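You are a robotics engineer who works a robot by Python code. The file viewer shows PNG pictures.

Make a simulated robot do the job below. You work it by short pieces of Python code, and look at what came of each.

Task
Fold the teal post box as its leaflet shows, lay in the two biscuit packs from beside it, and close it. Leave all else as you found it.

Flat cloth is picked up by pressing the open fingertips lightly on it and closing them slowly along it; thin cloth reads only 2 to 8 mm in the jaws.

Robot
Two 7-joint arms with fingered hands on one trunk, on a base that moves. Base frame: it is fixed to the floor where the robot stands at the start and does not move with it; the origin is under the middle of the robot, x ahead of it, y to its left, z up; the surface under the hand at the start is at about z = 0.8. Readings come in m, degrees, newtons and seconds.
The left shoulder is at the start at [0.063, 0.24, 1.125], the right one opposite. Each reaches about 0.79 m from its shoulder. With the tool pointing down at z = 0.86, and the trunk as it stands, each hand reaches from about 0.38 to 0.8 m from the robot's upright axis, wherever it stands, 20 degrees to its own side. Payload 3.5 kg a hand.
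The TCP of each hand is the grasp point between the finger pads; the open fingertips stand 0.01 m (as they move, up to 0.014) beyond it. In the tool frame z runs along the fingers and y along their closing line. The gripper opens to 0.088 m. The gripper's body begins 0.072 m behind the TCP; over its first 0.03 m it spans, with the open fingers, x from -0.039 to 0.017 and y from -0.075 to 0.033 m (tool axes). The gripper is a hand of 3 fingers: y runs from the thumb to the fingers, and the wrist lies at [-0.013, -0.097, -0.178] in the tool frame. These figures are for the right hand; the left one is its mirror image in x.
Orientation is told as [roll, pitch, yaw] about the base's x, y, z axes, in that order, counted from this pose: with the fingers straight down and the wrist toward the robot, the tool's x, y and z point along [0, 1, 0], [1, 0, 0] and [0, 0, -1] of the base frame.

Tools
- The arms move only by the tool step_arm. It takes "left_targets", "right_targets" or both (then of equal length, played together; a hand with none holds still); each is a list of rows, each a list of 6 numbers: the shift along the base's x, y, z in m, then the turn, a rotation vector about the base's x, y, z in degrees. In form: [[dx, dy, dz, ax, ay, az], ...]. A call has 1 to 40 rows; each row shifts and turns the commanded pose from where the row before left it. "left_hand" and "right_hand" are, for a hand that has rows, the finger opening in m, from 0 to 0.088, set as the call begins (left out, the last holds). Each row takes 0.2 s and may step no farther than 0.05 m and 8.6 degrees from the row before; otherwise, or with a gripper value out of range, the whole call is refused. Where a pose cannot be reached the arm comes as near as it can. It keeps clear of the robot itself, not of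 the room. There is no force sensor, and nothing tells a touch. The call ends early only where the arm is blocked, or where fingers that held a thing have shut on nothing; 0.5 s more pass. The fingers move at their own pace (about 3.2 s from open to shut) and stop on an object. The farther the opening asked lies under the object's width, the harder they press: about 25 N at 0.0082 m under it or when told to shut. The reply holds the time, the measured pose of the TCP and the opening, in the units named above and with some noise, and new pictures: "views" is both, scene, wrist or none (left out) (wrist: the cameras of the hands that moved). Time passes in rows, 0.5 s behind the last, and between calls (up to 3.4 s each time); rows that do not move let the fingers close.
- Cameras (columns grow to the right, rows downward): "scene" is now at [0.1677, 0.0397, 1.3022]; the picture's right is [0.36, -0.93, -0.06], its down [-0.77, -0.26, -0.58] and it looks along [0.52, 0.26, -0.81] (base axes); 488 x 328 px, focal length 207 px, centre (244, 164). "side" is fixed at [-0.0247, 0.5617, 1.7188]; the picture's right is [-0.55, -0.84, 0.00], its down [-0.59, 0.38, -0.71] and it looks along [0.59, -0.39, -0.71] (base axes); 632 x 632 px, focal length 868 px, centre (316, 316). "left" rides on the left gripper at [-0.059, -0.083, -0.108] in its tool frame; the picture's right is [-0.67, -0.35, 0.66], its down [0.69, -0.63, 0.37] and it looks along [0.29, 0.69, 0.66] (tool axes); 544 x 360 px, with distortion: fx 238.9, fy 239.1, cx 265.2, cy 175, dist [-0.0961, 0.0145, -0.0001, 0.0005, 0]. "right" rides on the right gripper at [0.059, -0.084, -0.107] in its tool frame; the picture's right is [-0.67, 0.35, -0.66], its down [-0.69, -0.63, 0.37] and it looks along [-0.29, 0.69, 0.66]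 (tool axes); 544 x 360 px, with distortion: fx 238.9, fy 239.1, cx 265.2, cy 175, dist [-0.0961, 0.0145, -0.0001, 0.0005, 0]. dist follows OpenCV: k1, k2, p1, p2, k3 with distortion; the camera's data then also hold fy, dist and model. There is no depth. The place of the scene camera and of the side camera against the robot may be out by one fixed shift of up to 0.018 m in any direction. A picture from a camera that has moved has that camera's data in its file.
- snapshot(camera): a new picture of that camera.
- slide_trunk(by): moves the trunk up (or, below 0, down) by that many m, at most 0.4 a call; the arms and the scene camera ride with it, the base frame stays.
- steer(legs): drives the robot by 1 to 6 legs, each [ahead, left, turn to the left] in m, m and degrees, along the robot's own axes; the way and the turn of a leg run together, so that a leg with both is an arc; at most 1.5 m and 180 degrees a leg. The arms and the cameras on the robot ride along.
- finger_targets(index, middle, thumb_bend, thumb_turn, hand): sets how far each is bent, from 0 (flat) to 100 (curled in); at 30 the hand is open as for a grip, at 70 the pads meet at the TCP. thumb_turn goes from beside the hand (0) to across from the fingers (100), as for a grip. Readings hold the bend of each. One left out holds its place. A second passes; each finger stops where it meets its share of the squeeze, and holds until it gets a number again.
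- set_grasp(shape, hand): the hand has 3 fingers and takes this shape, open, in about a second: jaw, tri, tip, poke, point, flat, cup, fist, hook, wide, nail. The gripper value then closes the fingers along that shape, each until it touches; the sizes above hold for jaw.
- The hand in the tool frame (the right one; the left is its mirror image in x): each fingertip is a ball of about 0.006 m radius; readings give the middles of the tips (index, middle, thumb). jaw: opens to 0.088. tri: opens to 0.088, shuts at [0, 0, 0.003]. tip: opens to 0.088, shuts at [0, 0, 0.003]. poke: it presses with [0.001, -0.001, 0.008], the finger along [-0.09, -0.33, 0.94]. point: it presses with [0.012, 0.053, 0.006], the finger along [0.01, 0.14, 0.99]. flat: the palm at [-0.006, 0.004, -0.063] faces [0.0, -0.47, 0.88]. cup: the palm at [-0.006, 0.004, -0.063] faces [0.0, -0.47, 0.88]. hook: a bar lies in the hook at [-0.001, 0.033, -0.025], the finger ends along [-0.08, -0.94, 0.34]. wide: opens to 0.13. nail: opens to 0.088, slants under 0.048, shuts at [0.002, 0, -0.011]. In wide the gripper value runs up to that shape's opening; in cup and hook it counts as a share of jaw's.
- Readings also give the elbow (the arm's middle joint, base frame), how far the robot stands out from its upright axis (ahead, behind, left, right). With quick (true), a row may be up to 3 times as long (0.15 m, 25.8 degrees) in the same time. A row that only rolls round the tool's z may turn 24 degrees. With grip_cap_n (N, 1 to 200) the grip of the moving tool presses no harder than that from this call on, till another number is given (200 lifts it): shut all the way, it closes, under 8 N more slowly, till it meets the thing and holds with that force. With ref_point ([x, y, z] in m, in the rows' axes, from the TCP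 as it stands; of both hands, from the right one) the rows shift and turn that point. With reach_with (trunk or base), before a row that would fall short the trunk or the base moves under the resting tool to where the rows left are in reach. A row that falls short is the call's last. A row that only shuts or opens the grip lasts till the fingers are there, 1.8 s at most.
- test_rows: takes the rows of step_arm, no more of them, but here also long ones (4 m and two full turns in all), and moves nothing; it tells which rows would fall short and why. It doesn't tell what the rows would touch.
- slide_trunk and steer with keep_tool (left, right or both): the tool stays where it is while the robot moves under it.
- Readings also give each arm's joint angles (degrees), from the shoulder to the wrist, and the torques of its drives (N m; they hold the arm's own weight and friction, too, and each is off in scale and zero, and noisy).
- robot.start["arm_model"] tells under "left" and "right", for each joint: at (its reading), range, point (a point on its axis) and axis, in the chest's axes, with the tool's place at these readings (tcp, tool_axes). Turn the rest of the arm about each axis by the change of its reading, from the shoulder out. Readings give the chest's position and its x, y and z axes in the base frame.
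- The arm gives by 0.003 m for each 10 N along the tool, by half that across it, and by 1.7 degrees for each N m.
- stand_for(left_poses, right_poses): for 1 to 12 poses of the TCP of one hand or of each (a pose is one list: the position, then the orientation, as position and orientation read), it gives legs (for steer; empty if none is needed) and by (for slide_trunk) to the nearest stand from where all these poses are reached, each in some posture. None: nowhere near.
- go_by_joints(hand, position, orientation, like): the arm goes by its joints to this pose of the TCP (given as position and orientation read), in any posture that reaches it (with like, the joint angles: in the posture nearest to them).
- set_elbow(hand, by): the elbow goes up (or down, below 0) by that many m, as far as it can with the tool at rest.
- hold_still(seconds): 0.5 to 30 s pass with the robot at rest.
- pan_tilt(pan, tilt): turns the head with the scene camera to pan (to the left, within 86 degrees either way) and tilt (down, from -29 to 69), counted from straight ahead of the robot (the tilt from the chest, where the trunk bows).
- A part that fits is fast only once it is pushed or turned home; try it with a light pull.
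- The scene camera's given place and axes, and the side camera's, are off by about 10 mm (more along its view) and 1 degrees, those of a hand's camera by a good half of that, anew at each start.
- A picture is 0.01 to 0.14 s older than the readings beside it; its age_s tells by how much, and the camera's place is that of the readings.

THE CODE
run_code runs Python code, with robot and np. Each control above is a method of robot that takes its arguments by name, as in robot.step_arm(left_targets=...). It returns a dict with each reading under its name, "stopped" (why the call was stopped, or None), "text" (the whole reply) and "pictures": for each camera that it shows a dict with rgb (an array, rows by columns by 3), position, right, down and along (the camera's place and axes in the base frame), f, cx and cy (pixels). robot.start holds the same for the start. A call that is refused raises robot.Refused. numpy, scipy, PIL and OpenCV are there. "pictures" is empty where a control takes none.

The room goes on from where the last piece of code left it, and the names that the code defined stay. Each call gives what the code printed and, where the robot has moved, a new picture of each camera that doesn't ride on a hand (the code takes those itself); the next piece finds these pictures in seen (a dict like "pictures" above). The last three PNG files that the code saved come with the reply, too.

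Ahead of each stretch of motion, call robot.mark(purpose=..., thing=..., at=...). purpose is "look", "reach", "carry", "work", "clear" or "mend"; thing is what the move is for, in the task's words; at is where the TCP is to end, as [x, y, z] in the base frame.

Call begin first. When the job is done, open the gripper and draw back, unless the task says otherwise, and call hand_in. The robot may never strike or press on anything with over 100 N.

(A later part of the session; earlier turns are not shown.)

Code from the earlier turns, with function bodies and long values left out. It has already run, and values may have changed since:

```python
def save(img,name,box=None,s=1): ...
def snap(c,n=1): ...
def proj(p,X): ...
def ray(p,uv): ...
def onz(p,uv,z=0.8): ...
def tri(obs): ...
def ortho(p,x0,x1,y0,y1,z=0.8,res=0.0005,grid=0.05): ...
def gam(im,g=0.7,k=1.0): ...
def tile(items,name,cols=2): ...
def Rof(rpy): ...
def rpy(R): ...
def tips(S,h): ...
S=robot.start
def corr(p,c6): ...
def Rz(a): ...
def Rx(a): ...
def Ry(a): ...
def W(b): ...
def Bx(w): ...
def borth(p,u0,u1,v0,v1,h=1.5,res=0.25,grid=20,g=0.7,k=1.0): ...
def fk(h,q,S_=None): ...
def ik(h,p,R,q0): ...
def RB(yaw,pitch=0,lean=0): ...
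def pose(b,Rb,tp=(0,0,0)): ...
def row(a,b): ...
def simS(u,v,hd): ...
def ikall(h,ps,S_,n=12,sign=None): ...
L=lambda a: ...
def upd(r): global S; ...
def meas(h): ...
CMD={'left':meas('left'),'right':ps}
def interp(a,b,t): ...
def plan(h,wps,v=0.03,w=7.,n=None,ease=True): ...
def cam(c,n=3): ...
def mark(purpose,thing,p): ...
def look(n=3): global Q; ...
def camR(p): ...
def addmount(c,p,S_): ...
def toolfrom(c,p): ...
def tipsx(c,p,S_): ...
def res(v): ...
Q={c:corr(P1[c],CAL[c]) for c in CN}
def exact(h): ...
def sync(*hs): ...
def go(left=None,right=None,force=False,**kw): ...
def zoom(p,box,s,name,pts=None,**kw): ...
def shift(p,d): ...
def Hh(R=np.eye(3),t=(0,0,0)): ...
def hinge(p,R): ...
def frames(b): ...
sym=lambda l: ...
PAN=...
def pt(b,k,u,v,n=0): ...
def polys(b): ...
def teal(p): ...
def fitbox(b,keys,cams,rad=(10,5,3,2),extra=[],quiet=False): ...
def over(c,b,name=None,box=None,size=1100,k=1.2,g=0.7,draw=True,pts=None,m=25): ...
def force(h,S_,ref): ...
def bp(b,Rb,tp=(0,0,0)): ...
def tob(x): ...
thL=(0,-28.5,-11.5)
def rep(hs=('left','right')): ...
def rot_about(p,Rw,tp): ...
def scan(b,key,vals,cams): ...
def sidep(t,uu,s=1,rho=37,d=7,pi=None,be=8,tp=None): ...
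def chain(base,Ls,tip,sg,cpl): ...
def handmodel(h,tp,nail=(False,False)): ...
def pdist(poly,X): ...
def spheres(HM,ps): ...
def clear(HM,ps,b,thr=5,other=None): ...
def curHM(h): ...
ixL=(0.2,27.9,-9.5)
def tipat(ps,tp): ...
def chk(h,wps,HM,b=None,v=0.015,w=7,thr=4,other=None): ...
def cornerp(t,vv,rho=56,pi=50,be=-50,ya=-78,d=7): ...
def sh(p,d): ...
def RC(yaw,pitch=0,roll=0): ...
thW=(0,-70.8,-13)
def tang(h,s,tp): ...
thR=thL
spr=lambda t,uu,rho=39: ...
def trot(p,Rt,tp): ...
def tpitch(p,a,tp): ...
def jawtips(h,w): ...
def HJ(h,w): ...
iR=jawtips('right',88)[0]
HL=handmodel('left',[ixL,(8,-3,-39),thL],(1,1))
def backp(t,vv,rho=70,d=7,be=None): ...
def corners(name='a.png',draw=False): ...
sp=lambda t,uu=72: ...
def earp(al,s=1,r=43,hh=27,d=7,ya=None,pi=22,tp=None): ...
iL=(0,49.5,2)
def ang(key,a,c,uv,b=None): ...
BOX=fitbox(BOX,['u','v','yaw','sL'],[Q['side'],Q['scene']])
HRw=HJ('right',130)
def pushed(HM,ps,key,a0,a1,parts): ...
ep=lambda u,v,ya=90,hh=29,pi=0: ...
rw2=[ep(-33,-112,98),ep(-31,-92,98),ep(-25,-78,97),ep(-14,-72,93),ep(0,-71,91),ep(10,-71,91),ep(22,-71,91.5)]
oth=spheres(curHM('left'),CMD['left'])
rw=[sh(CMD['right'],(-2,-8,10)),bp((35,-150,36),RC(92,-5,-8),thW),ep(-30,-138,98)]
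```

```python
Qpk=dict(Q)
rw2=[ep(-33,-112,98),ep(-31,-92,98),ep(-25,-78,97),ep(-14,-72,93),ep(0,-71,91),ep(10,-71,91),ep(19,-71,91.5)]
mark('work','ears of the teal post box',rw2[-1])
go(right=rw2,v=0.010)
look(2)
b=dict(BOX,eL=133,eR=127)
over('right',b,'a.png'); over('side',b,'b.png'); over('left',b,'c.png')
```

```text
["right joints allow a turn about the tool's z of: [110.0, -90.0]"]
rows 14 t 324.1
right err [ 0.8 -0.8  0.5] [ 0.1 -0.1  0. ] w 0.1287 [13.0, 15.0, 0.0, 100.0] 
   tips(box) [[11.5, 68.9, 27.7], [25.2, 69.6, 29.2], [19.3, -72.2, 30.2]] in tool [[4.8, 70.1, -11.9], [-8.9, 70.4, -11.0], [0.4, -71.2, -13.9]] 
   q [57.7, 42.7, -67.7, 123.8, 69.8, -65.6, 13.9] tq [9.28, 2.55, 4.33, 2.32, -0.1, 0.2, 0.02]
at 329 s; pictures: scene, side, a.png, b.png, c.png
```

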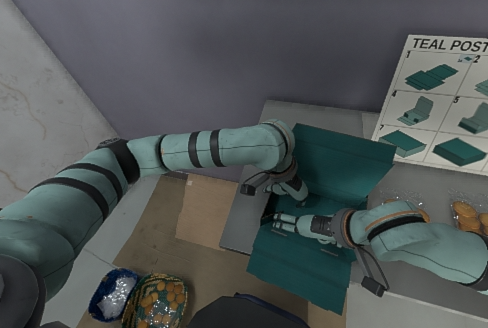

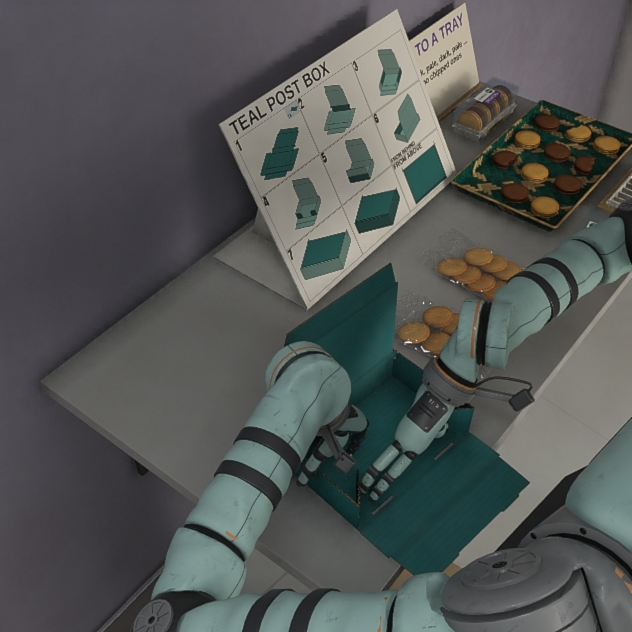

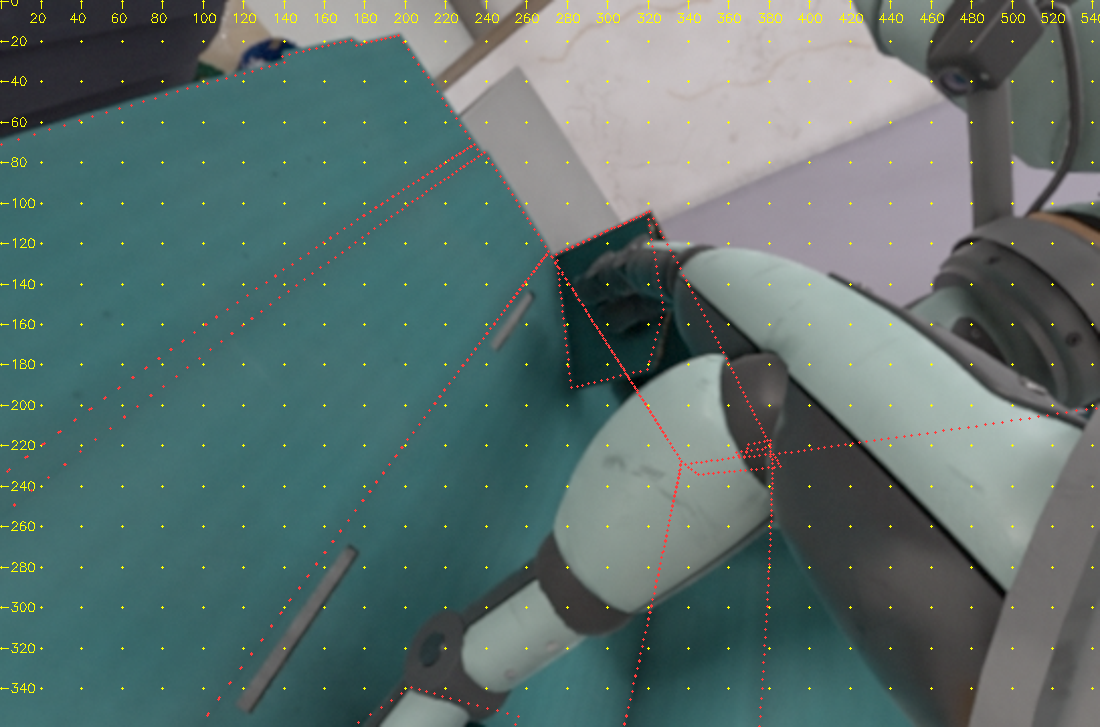

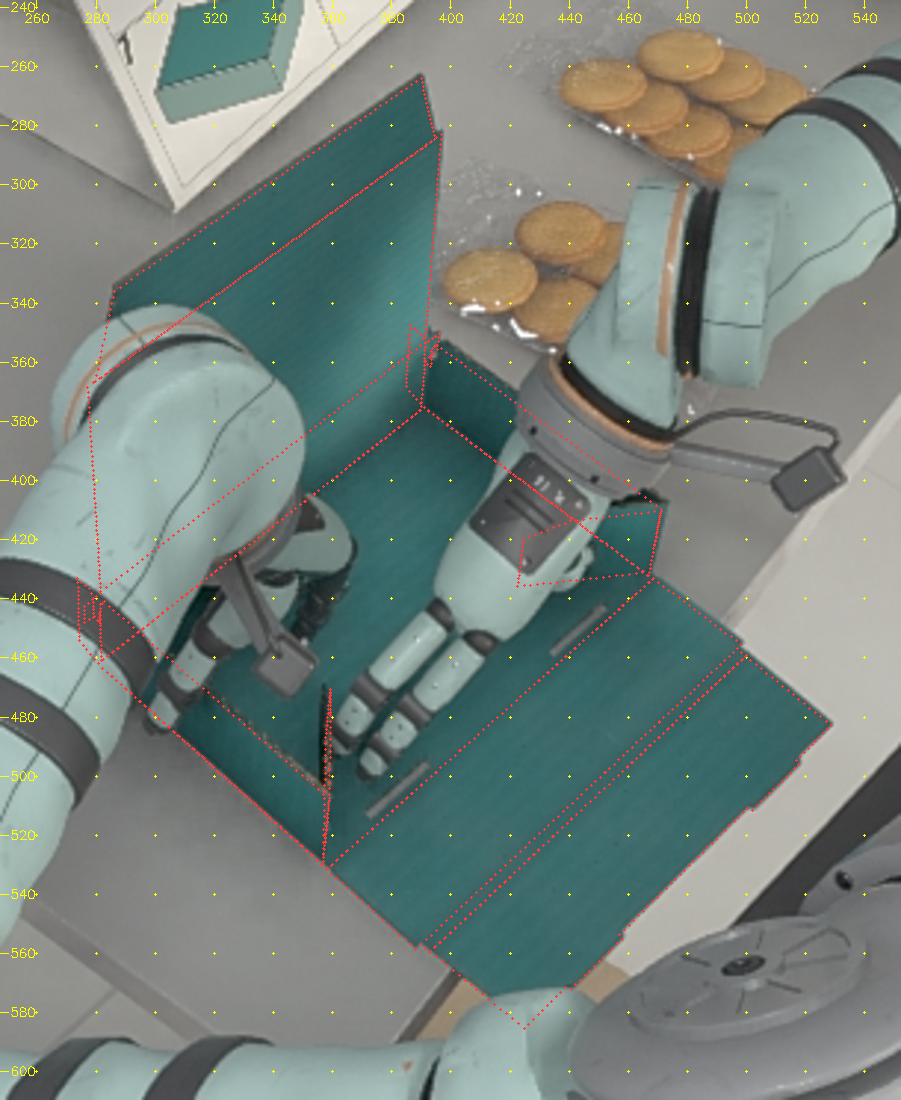

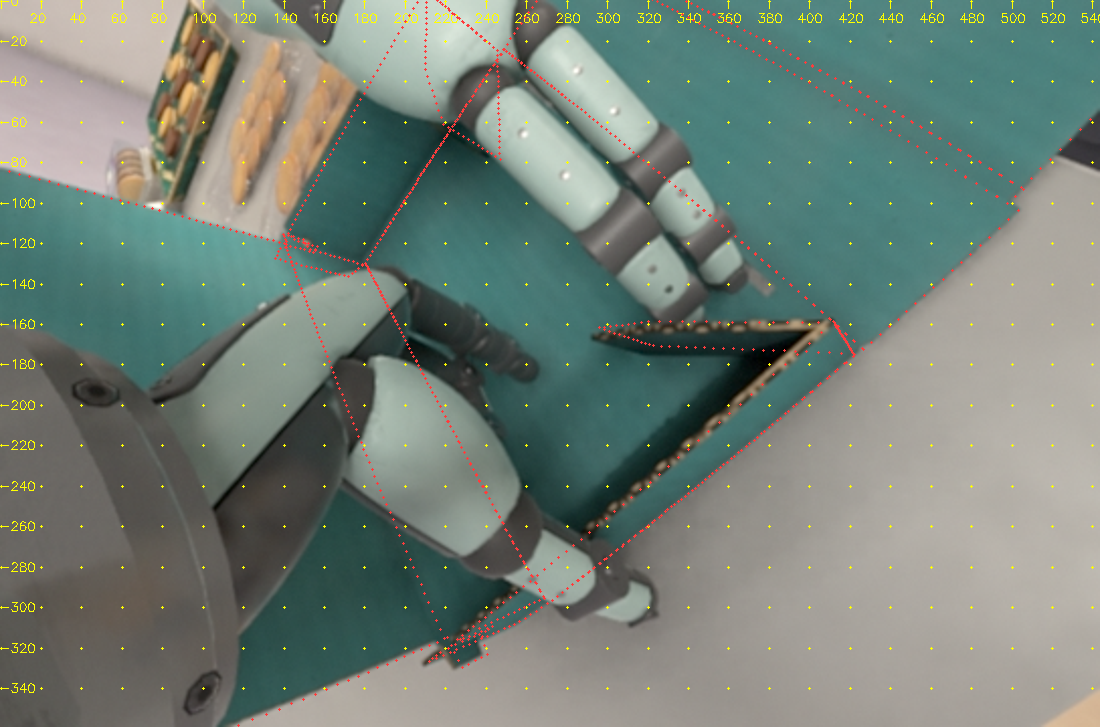

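```python
print(ang('sR',('sR',2.5,-152.3),'side',(473.5,407.5)), ang('sR',('sR',149.4,-152.3),'side',(397.5,350)))
zoom(Q['side'],(375,335,495,445),9,'a.png',k=1.3,g=0.7)
print(thL,ixL,iL,iR)
print({k:np.round(v[[0,-1]],0).tolist() for k,v in HL.items()})
print(S['left_fingertips'])
```

```text
(85.2, array([0.2, 0.2])) (71.6, array([-3.2, -7.3]))
(0, -28.5, -11.5) (0.2, 27.9, -9.5) (0, 49.5, 2) [ 5. 50.  2.]
{'index': [[-12.0, 21.0, -68.0, 10.0], [0.0, 28.0, -10.0, 6.0]], 'middle': [[9.0, 20.0, -68.0, 10.0], [8.0, -3.0, -39.0, 6.0]], 'thumb': [[-0.0, -41.0, -43.0, 8.0], [0.0, -28.0, -12.0, 6.0]], 'thenar': [[-0.0, -33.0, -82.0, 14.0], [-0.0, -41.0, -43.0, 9.0]], 'palm': [[-8.0, 18.0, -70.0, 11.0], [14.0, -40.0, -97.0, 16.0]], 'wrist': [[11.0, -52.0, -118.0, 33.0], [13.0, -97.0, -178.0, 45.0]], 'cam': [[-64.0, -95.0, -120.0, 19.0], [-60.0, -95.0, -125.0, 6.0]]}
[[-0.0007, 0.0398, 0.0037], [0.007, -0.0025, -0.0394], [-0.0002, -0.0504, 0.0007]]
at 329 s; pictures: a.png
```

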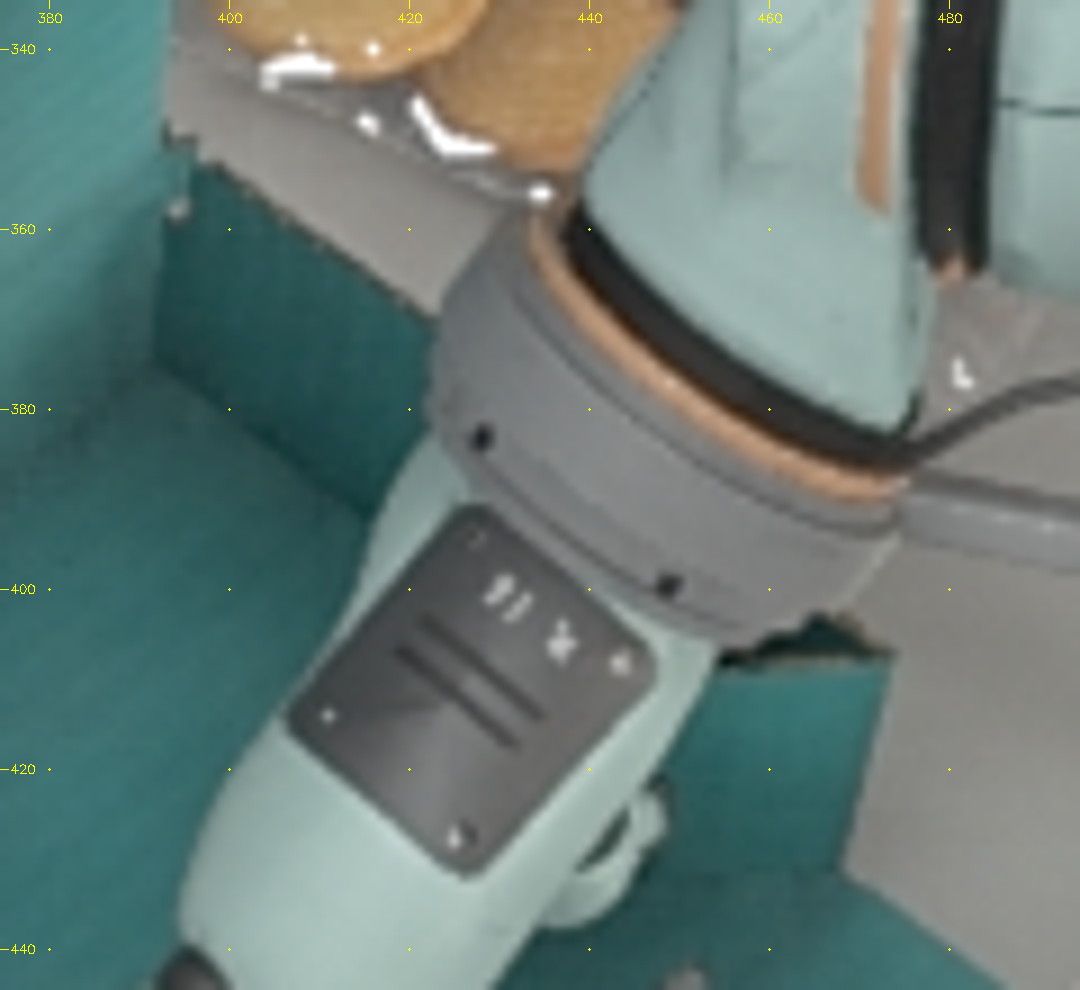

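```python
HR={k:v*[-1,1,1,1] for k,v in HL.items()}
def frontp(t,vv,rho=68,d=7,pi=35,ya=90,ro=None):
    a=np.radians(t); ro=np.interp(t,[0,45,90,130],[3,8,10,5]) if ro is None else ro
    return bp((-rho*np.cos(a)-d*np.sin(a),vv,0.9+rho*np.sin(a)-d*np.cos(a)),RC(ya,pi,ro),thR)
fa=[ep(-28,-71,91.5),ep(-42,-80,92,33,4),bp((-62,-125,22),RC(91,25,-2),thR)]
fb=[frontp(-3,-120),frontp(-3,-93)]+[frontp(t,-93) for t in (10,20,35,50,65,80,90)]
go(right=fa+fb,test=True)
for t in (0,20,40,60,75,90):
    for inn in (0,0.5*t):
        print(t,inn,clear(HR,frontp(t,-93),dict(BOX,eL=85,eR=85,front=t-inn*0.25,inner=inn),4,oth))
print(clear(HR,frontp(-3,-93),dict(BOX,eL=75,eR=75),12),clear(HR,frontp(-3,-120),dict(BOX,eL=75,eR=75),12))
print([ (j['range']) for j in robot.start['arm_model']['right']['joints']] if 'joints' in robot.start['arm_model']['right'] else robot.start['arm_model']['right'].keys())
```

```text
14 every row is in reach
right fingertips at the last pose, as now bent (base frame): [[0.427, 0.114, 0.927], [0.44, 0.118, 0.924], [0.442, -0.001, 0.847]]
0 0 ['thumb11/inner- 0']
0 0.0 ['thumb11/inner- 0']
20 0 ['thumb11/inner- 0']
20 10.0 ['thumb11/inner- 0']
40 0 ['thumb11/inner- 0']
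40 20.0 ['thumb11/inner- 0']
60 0 ['thumb11/inner- 0']
60 30.0 ['index17/inner+ -5', 'middle11/inner+ 2', 'thumb11/inner- 0']
75 0 ['index17/inner+ -1', 'thumb11/inner- 0']
75 37.5 ['index17/inner- 2', 'middle10/inner- -7', 'thumb9/inner- -0']
90 0 ['index16/inner- -5', 'middle11/inner+ -1', 'thumb9/inner- 0']
90 45.0 ['middle11/inner- 4', 'thumb9/inner- -1']
['middle11/inner+ 11', 'thumb11/inner- 4'] ['middle11/inner+ 11']
dict_keys(['at', 'range', 'point', 'axis', 'slides', 'tcp', 'tool_axes'])
at 332 s; pictures: scene, side
```

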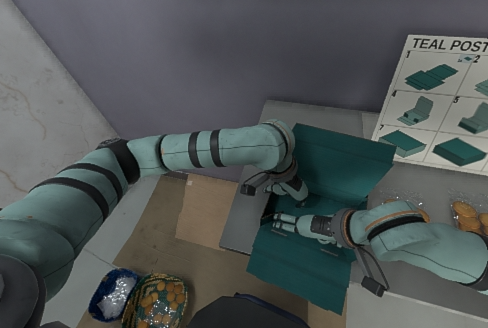

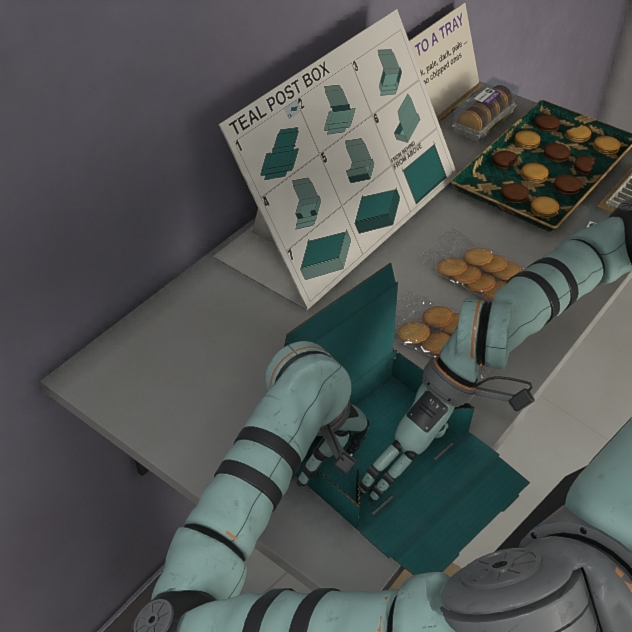

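```python
fa=[ep(-28,-71,91.5),ep(-44,-78,92,33,3),bp((-70,-128,16),RC(91,30,0),thR)]
chk('right',fa,HRw,dict(BOX,eL=70,eR=70,sR=85))
mark('reach','front wall of the teal post box',fa[-1])
go(right=fa,v=0.014,w=5,quiet=True)
upd(robot.set_grasp(shape='nail',hand='right')); rep(['right'])
look(2)
b=dict(BOX,eL=78,eR=76,sR=85)
over('right',b,'a.png'); over('side',b,'b.png'); over('left',b,'c.png')
```

```text
right 1 / 13 ['index9/eL+ 3']
  right 2 / 13 ['index10/eL- -8', 'thumb4/eR+ 0']
  right 3 / 13 ['index17/eL- 4', 'middle11/eL+ -8', 'thumb11/eR- -5']
["right joints allow a turn about the tool's z of: [40.0, -180.0]"]
right err [-0.5 -1.2  0.5] [ 0.  -0.   0.1] w 0.0869 [30.0, 90.0, 28.0, 97.0] 
   tips(box) [[-71.3, -55.6, 43.2], [-63.1, -118.5, 50.8], [-70.9, -141.7, -5.4]] in tool [[-0.6, 48.6, 2.2], [-7.5, -2.2, -35.9], [0.8, -50.3, 1.2]] 
   q [33.0, 73.3, -65.8, 132.2, 127.6, -21.3, -75.1] tq [5.02, 6.27, 3.51, 3.21, 0.18, 0.05, -0.04]
at 343 s; pictures: scene, side, a.png, b.png, c.png
```

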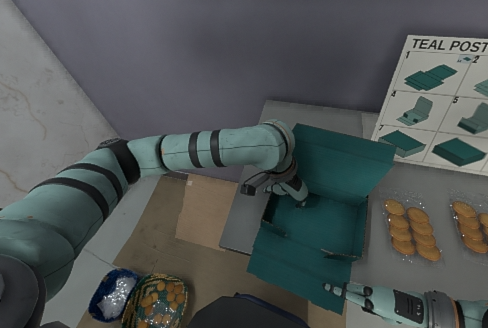

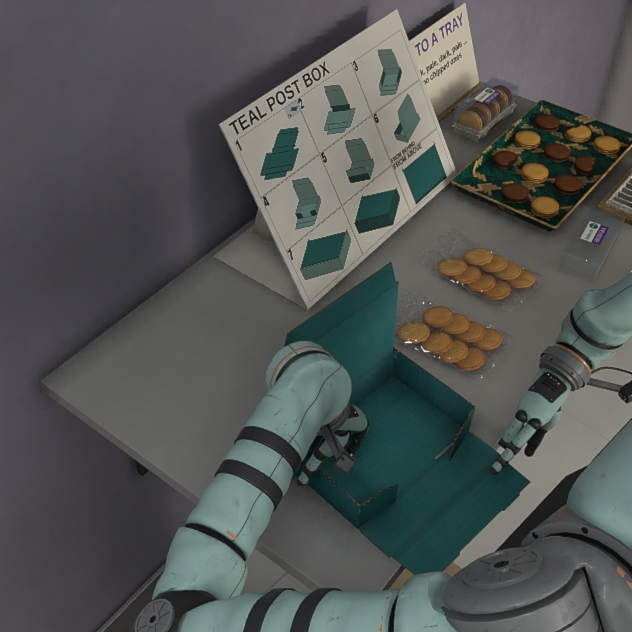

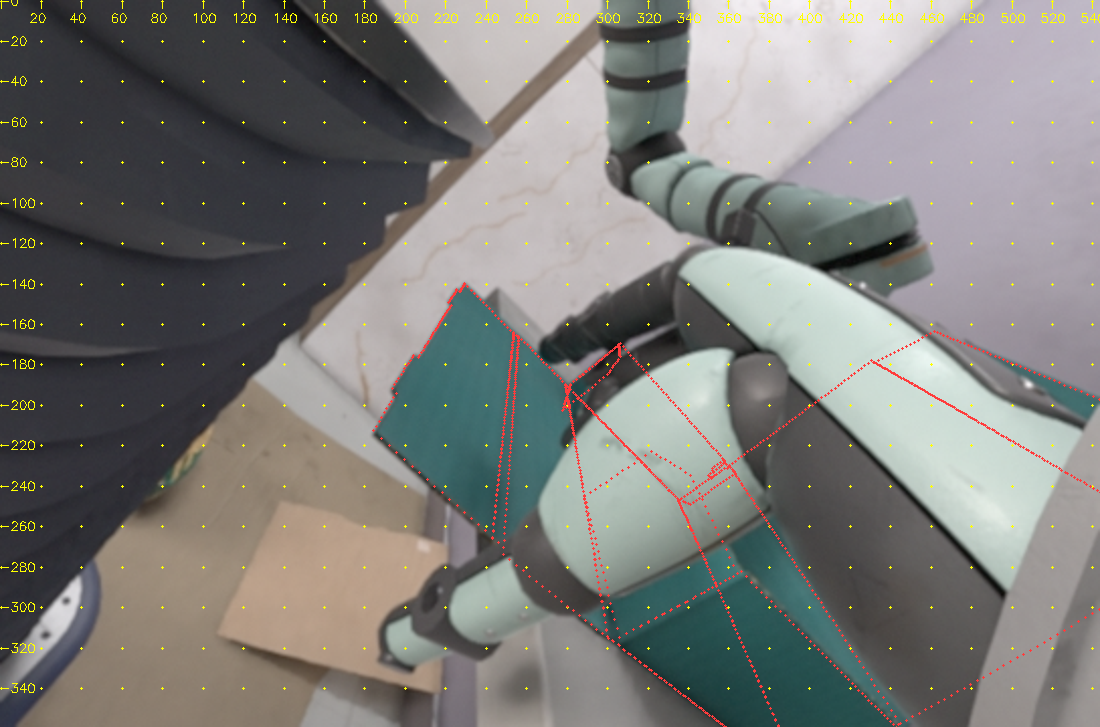

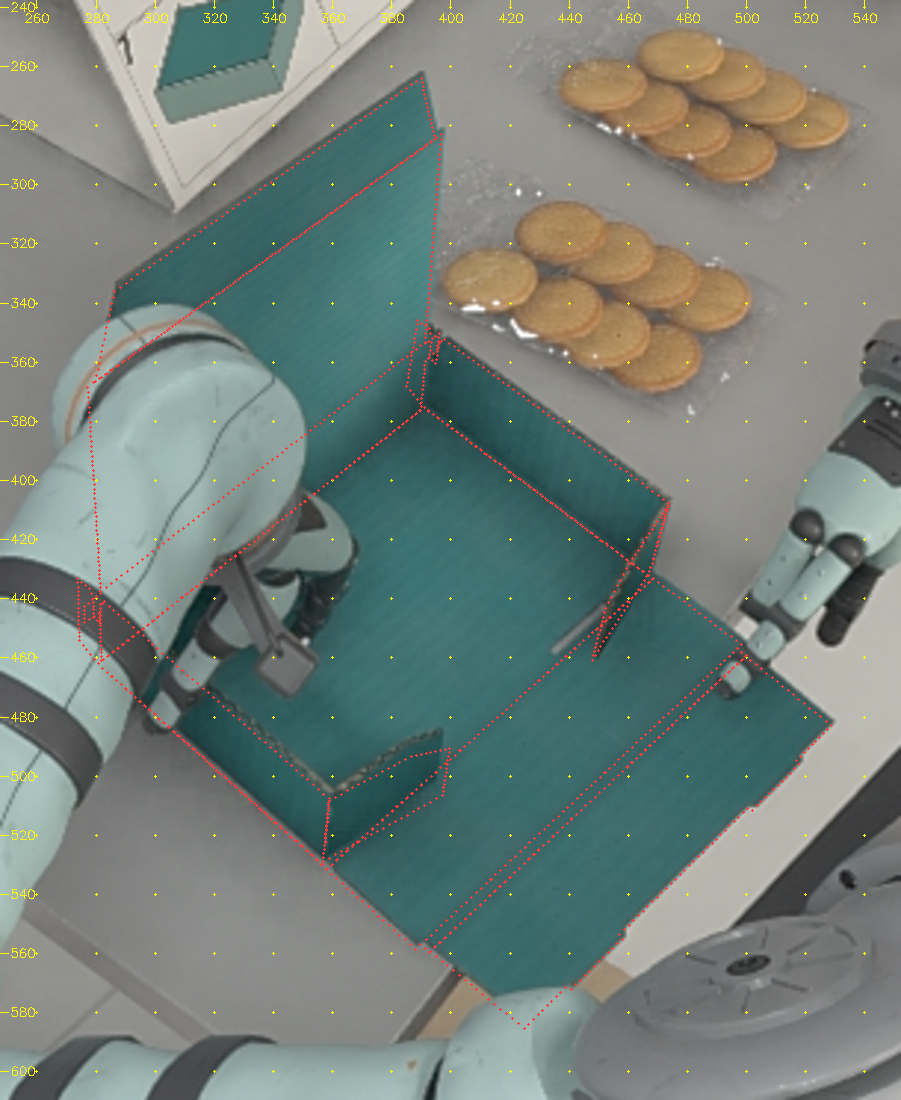

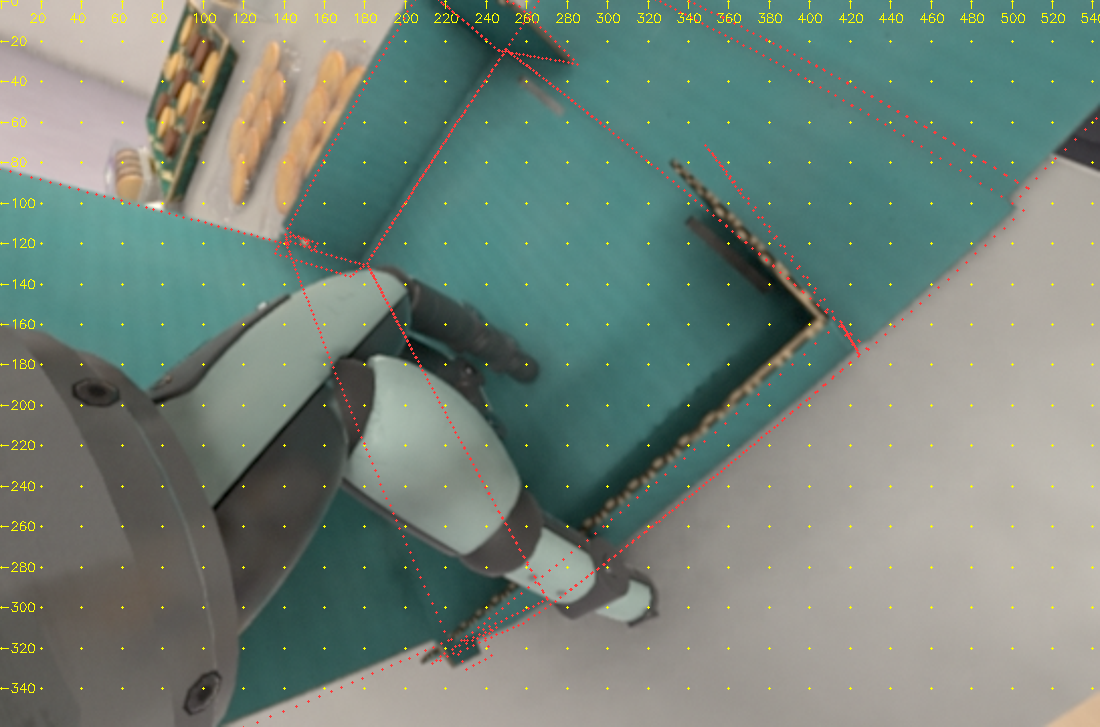

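```python
BOX.update(eL=88,eR=76,sR=85,sL=88)
def frontp(t,vv,rho=70,d=7,pi=35,ya=None,ro=None):
    a=np.radians(t); ro=np.interp(t,[0,45,90],[3,14,24]) if ro is None else ro; ya=np.interp(t,[0,45,90],[90,86,78]) if ya is None else ya
    return bp((-rho*np.cos(a)-d*np.sin(a),vv,0.9+rho*np.sin(a)-d*np.cos(a)),RC(ya,pi,ro),thR)
for t in (0,20,40,60,75,90):
    for inn in (0,0.6*t):
        print(t,inn,clear(HR,frontp(t,-92),dict(BOX,front=t-inn*0.26,inner=inn),4,oth))
fb=[frontp(-3,-92)]+[frontp(t,-92) for t in (10,20,35,50)]
go(right=[frontp(-3,-118)]+fb+[frontp(t,-92) for t in (65,80,90)],test=True)
mark('reach','front wall of the teal post box',fb[0])
go(right=[frontp(-3,-118)],rh=0.044,nmin=7,quiet=True)
print(S['right_width'],S['right_fingertips'])
mark('work','front wall of the teal post box',frontp(90,-92))
go(right=fb,v=0.010)
look(2)
b=fitbox(dict(BOX,front=44,inner=22),['front','inner'],[Q['side'],Q['scene'],Q['right']])
over('right',b,'a.png'); over('side',b,'b.png'); over('left',b,'c.png')
```

```text
0 0 ['thumb11/inner- 0']
0 0.0 ['thumb11/inner- 0']
20 0 ['thumb11/inner- 0']
20 12.0 ['thumb11/inner- 0']
40 0 ['thumb11/inner- 0']
40 24.0 ['thumb11/inner- 0']
60 0 ['thumb11/inner- 0']
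60 36.0 ['index17/inner+ 2', 'thumb11/inner- 1']
75 0 ['thumb11/inner- 0']
75 45.0 ['index17/inner+ -6', 'middle13/inner+ -4', 'thumb11/inner- 1']
90 0 ['thumb11/inner- 0']
90 54.0 ['index17/inner- 3', 'middle11/inner- -1', 'thumb11/inner- 2']
8 every row is in reach
right fingertips at the last pose, as now bent (base frame): [[0.452, 0.107, 0.902], [0.46, 0.04, 0.902], [0.429, 0.025, 0.851]]
["right joints allow a turn about the tool's z of: [60.0, -200.0]"]
0.0436 [[0.0002, 0.0281, -0.0109], [-0.0079, -0.0025, -0.04], [0.0011, -0.0281, -0.0108]]
["right joints allow a turn about the tool's z of: [40.0, -220.0]"]
rows 12 t 351.3
right err [ 0.3 -0.2  0.2] [ 0.3 -0.2  0. ] w 0.0441 [57.0, 93.0, 38.0, 100.0] 
   tips(box) [[-38.0, -46.4, 81.2], [-32.2, -88.9, 85.0], [-49.3, -92.9, 50.0]] in tool [[0.2, 28.1, -10.9], [-7.9, -2.5, -40.0], [-0.8, -29.0, -12.0]] 
   q [39.9, 69.2, -66.1, 130.3, 136.9, -19.0, -63.2] tq [6.26, 4.97, 4.74, 3.06, 0.23, 0.16, -0.03]
{'front': 46.5, 'inner': 9.4} n 401 med 0.78
at 356 s; pictures: scene, side, a.png, b.png, c.png
```

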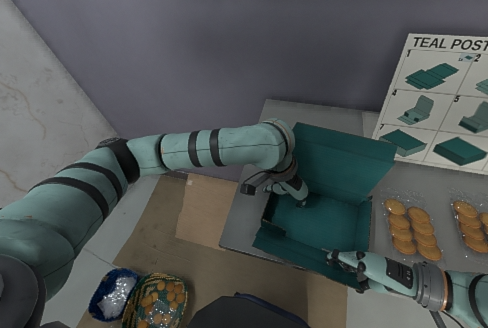

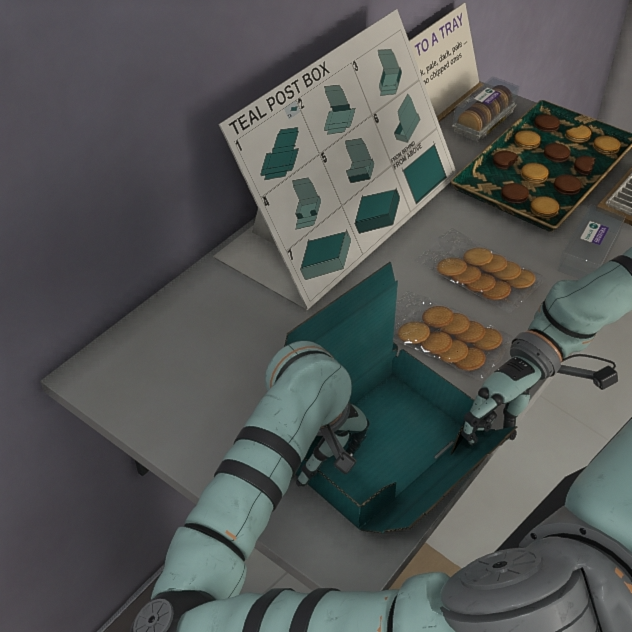

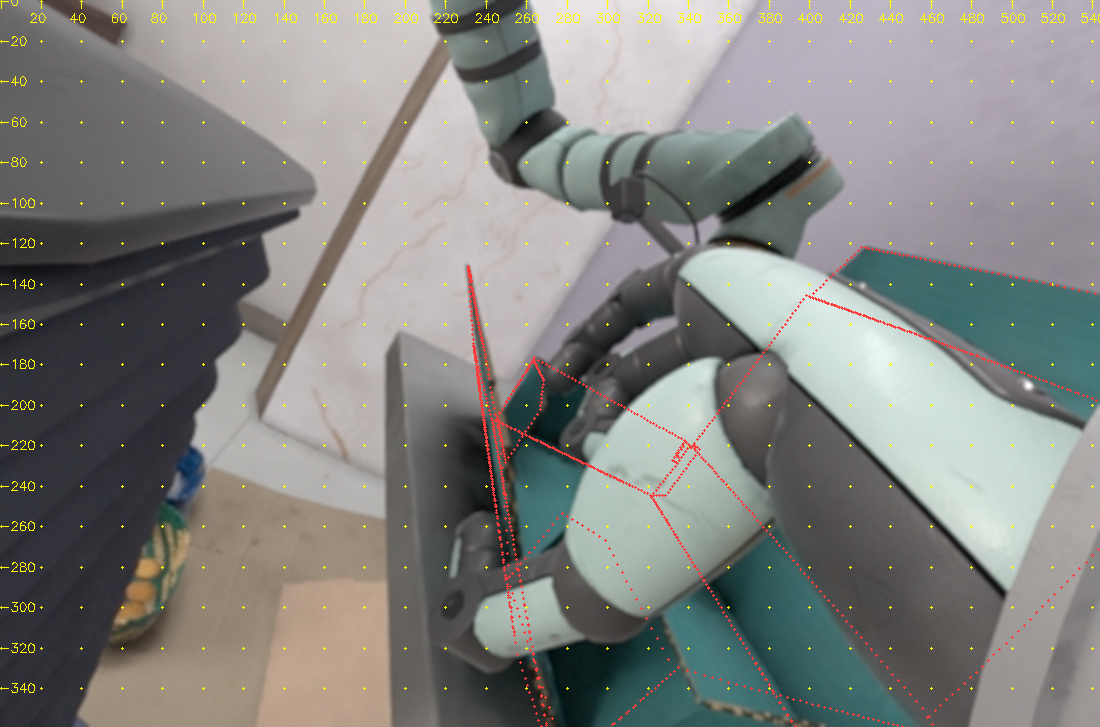

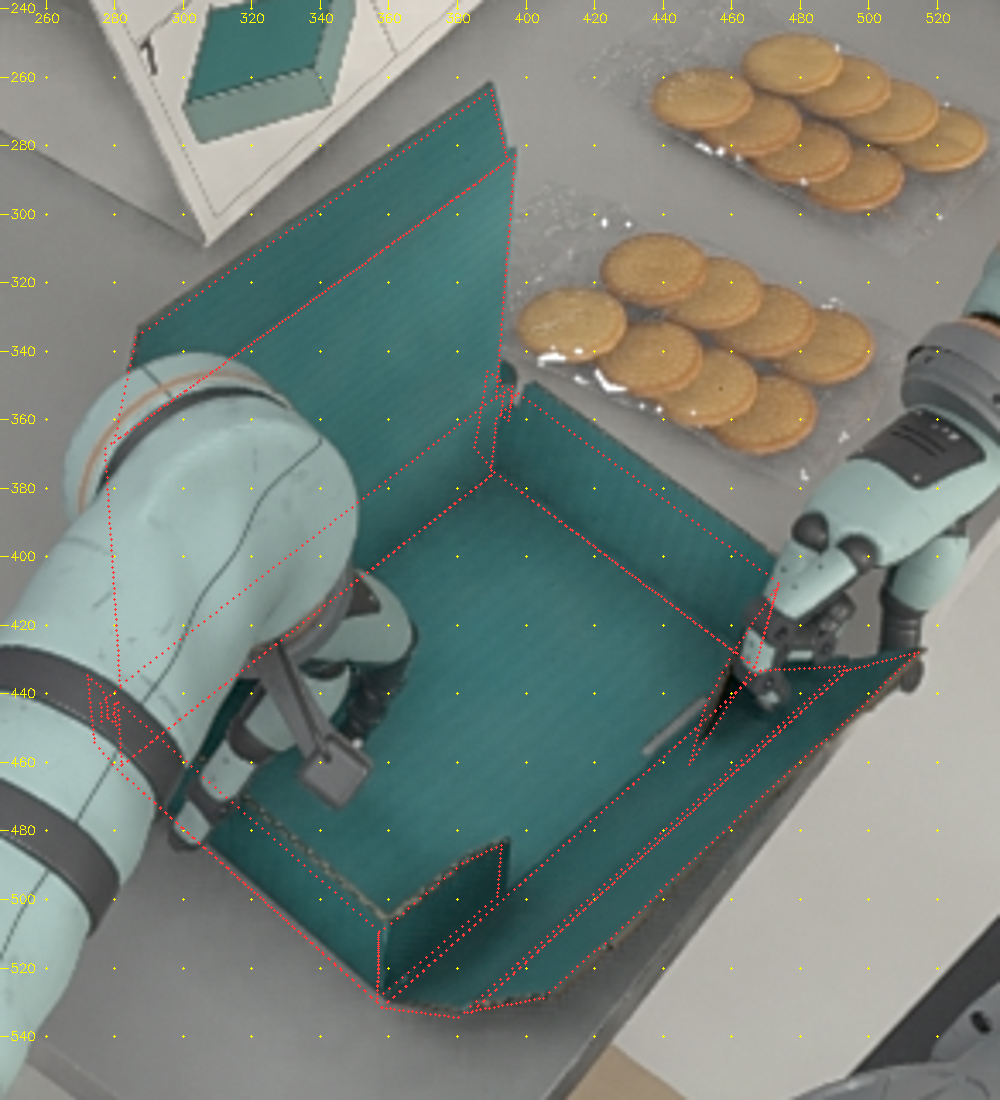

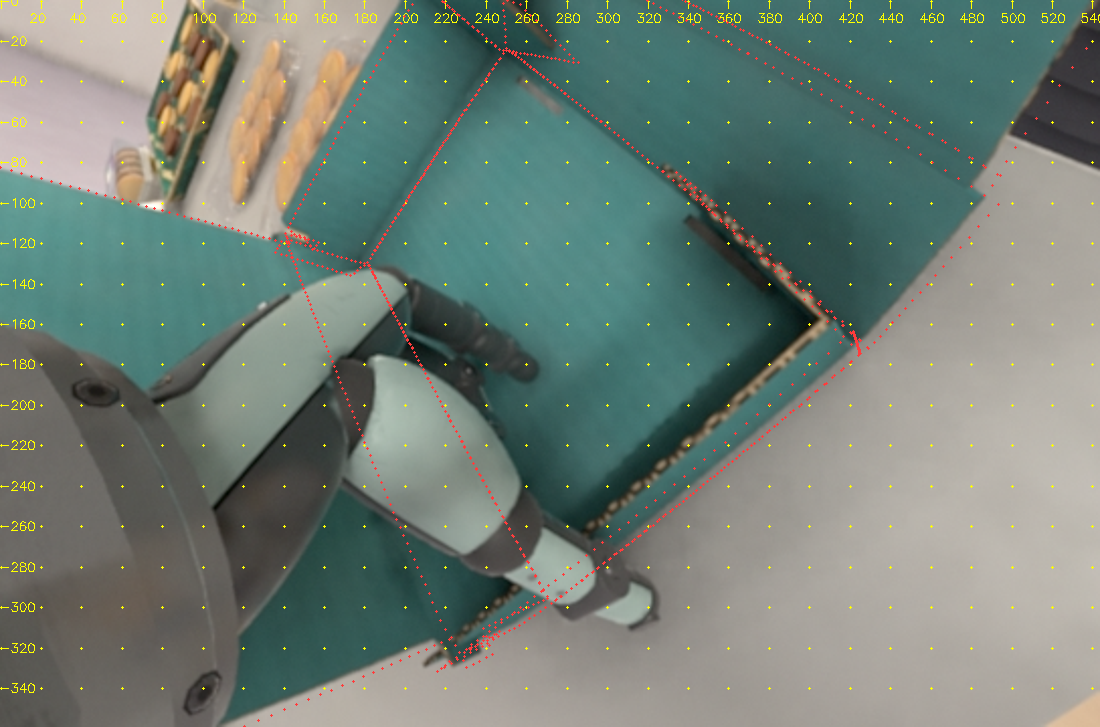

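```python
look(4)
tile([(Q['side'],(380,335,420,385),12,dict(k=1.3,g=0.7)),(Q['left'],(125,95,175,145),12,dict(k=1.2,g=0.7)),(Q['left'],(195,290,250,345),11,dict(k=1.2,g=0.7)),(Q['scene'],(345,180,395,230),12,dict(k=1.3,g=0.7))],'a.png')
zoom(Q['left'],(270,230,370,330),9,'b.png',k=1.2,g=0.7)
print(ang('sL',('sL',2.5,152.3),'side',(359,505)),ang('sL',('sL',2.5,152.3),'left',(407,158)))
```

```text
(94.2, array([1.2, 1.5])) (94.3, array([ 3.7, -4.2]))
at 366 s; pictures: a.png, b.png
```

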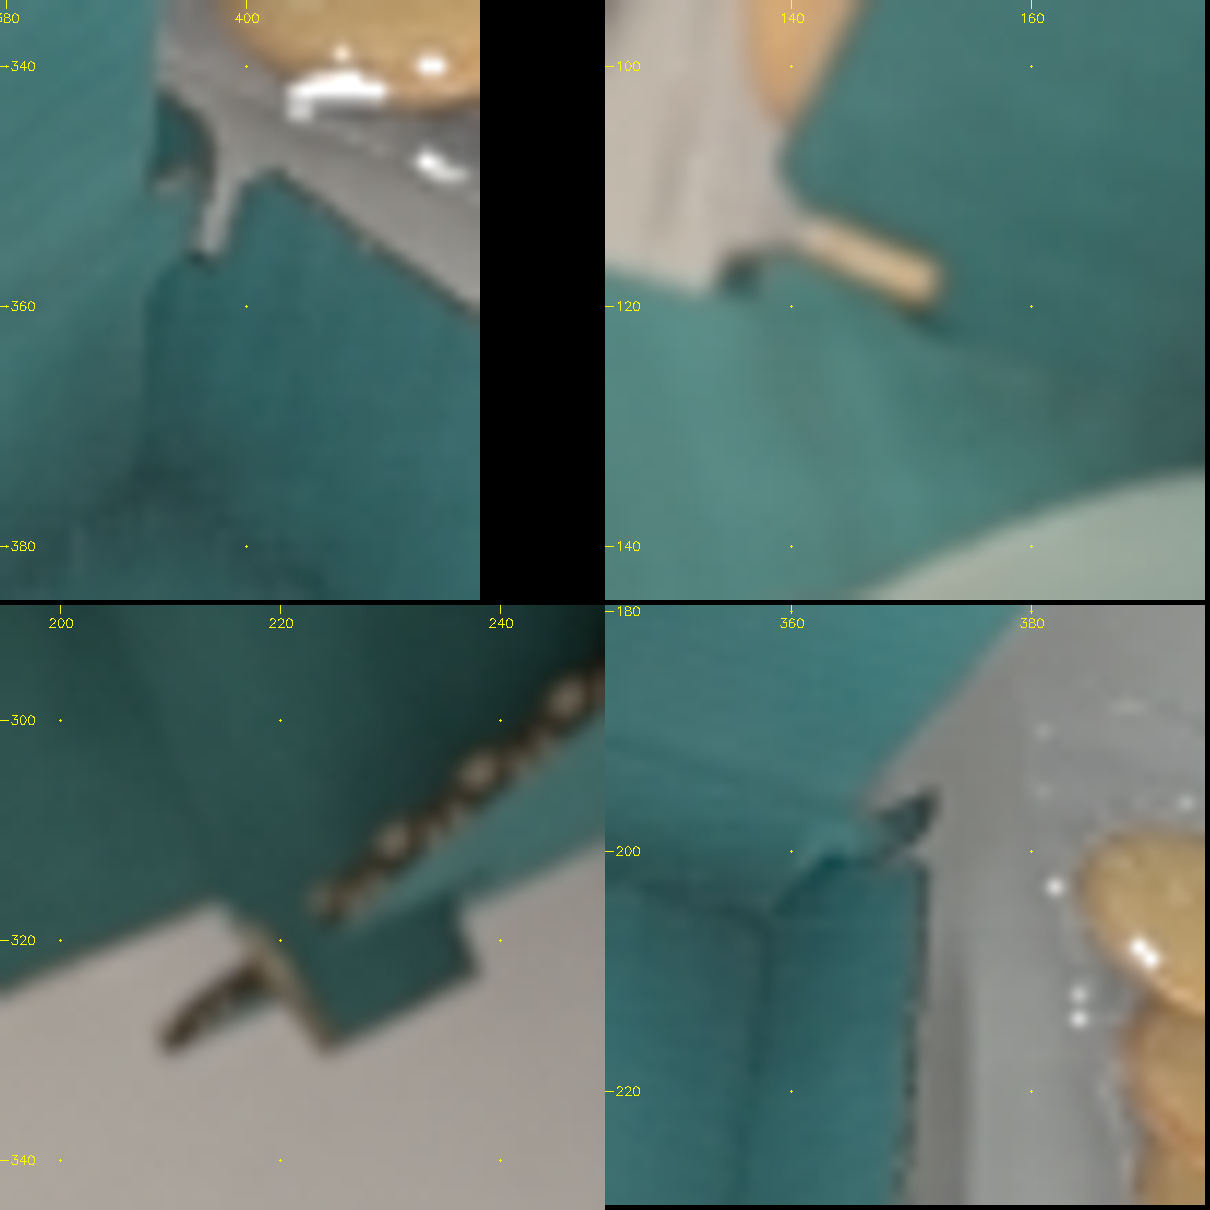

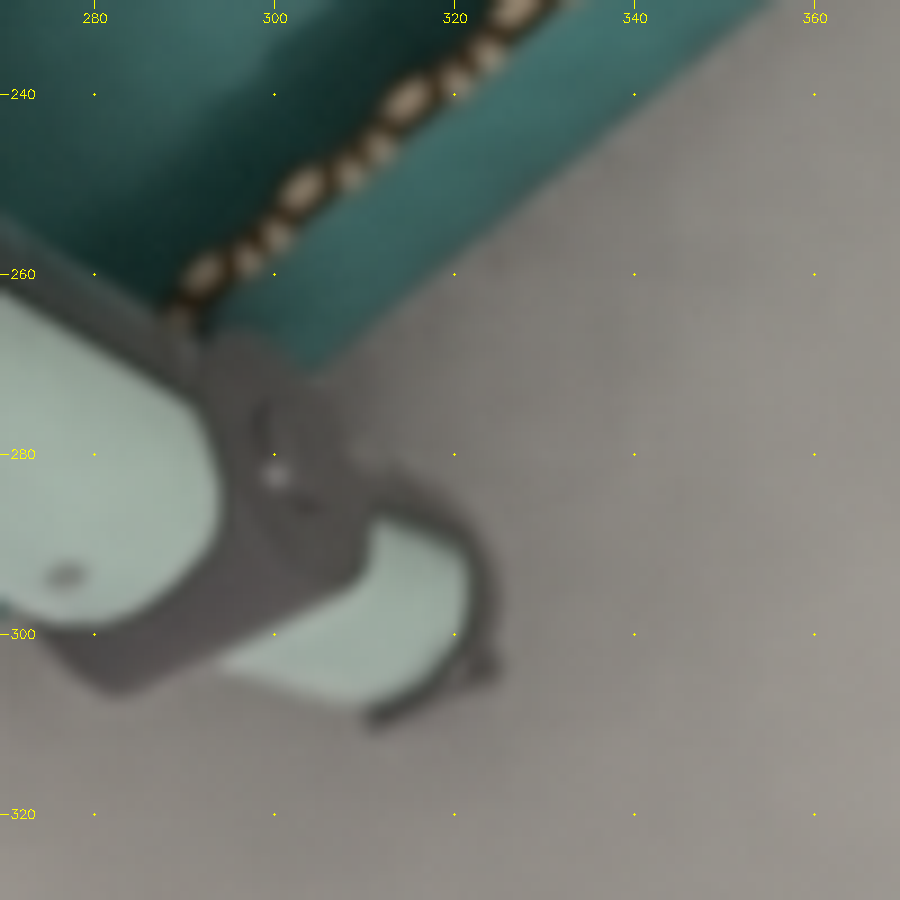

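```python
BOX.update(sL=93,sR=80)
fc=[frontp(t,-92) for t in (62,74,85,95)]
mark('work','front wall of the teal post box',fc[-1])
go(right=fc,v=0.009)
look(2)
b=fitbox(dict(BOX,front=88,inner=25,eR=88,eL=90,sR=78),['front','inner','sR'],[Q['side'],Q['scene'],Q['right'],Q['left']])
over('right',b,'a.png'); over('side',b,'b.png'); over('left',b,'c.png')
```

```text
["right joints allow a turn about the tool's z of: [80.0, -240.0]"]
rows 9 t 369.6
right err [ 0.3 -1.   1.2] [ 0.1 -0.5 -0.1] w 0.0441 [57.0, 93.0, 38.0, 100.0] 
   tips(box) [[21.6, -50.0, 101.9], [22.5, -92.9, 104.3], [-0.6, -92.8, 72.5]] in tool [[0.2, 28.1, -10.9], [-7.9, -2.5, -40.0], [0.2, -28.4, -11.5]] 
   q [44.0, 68.6, -62.8, 124.6, 144.0, -20.5, -53.5] tq [7.52, 5.94, 4.57, 1.66, 0.13, 0.29, -0.07]
{'front': 86.7, 'inner': 10.9, 'sR': 64.7} n 460 med 1.76
at 375 s; pictures: scene, side, a.png, b.png, c.png
```

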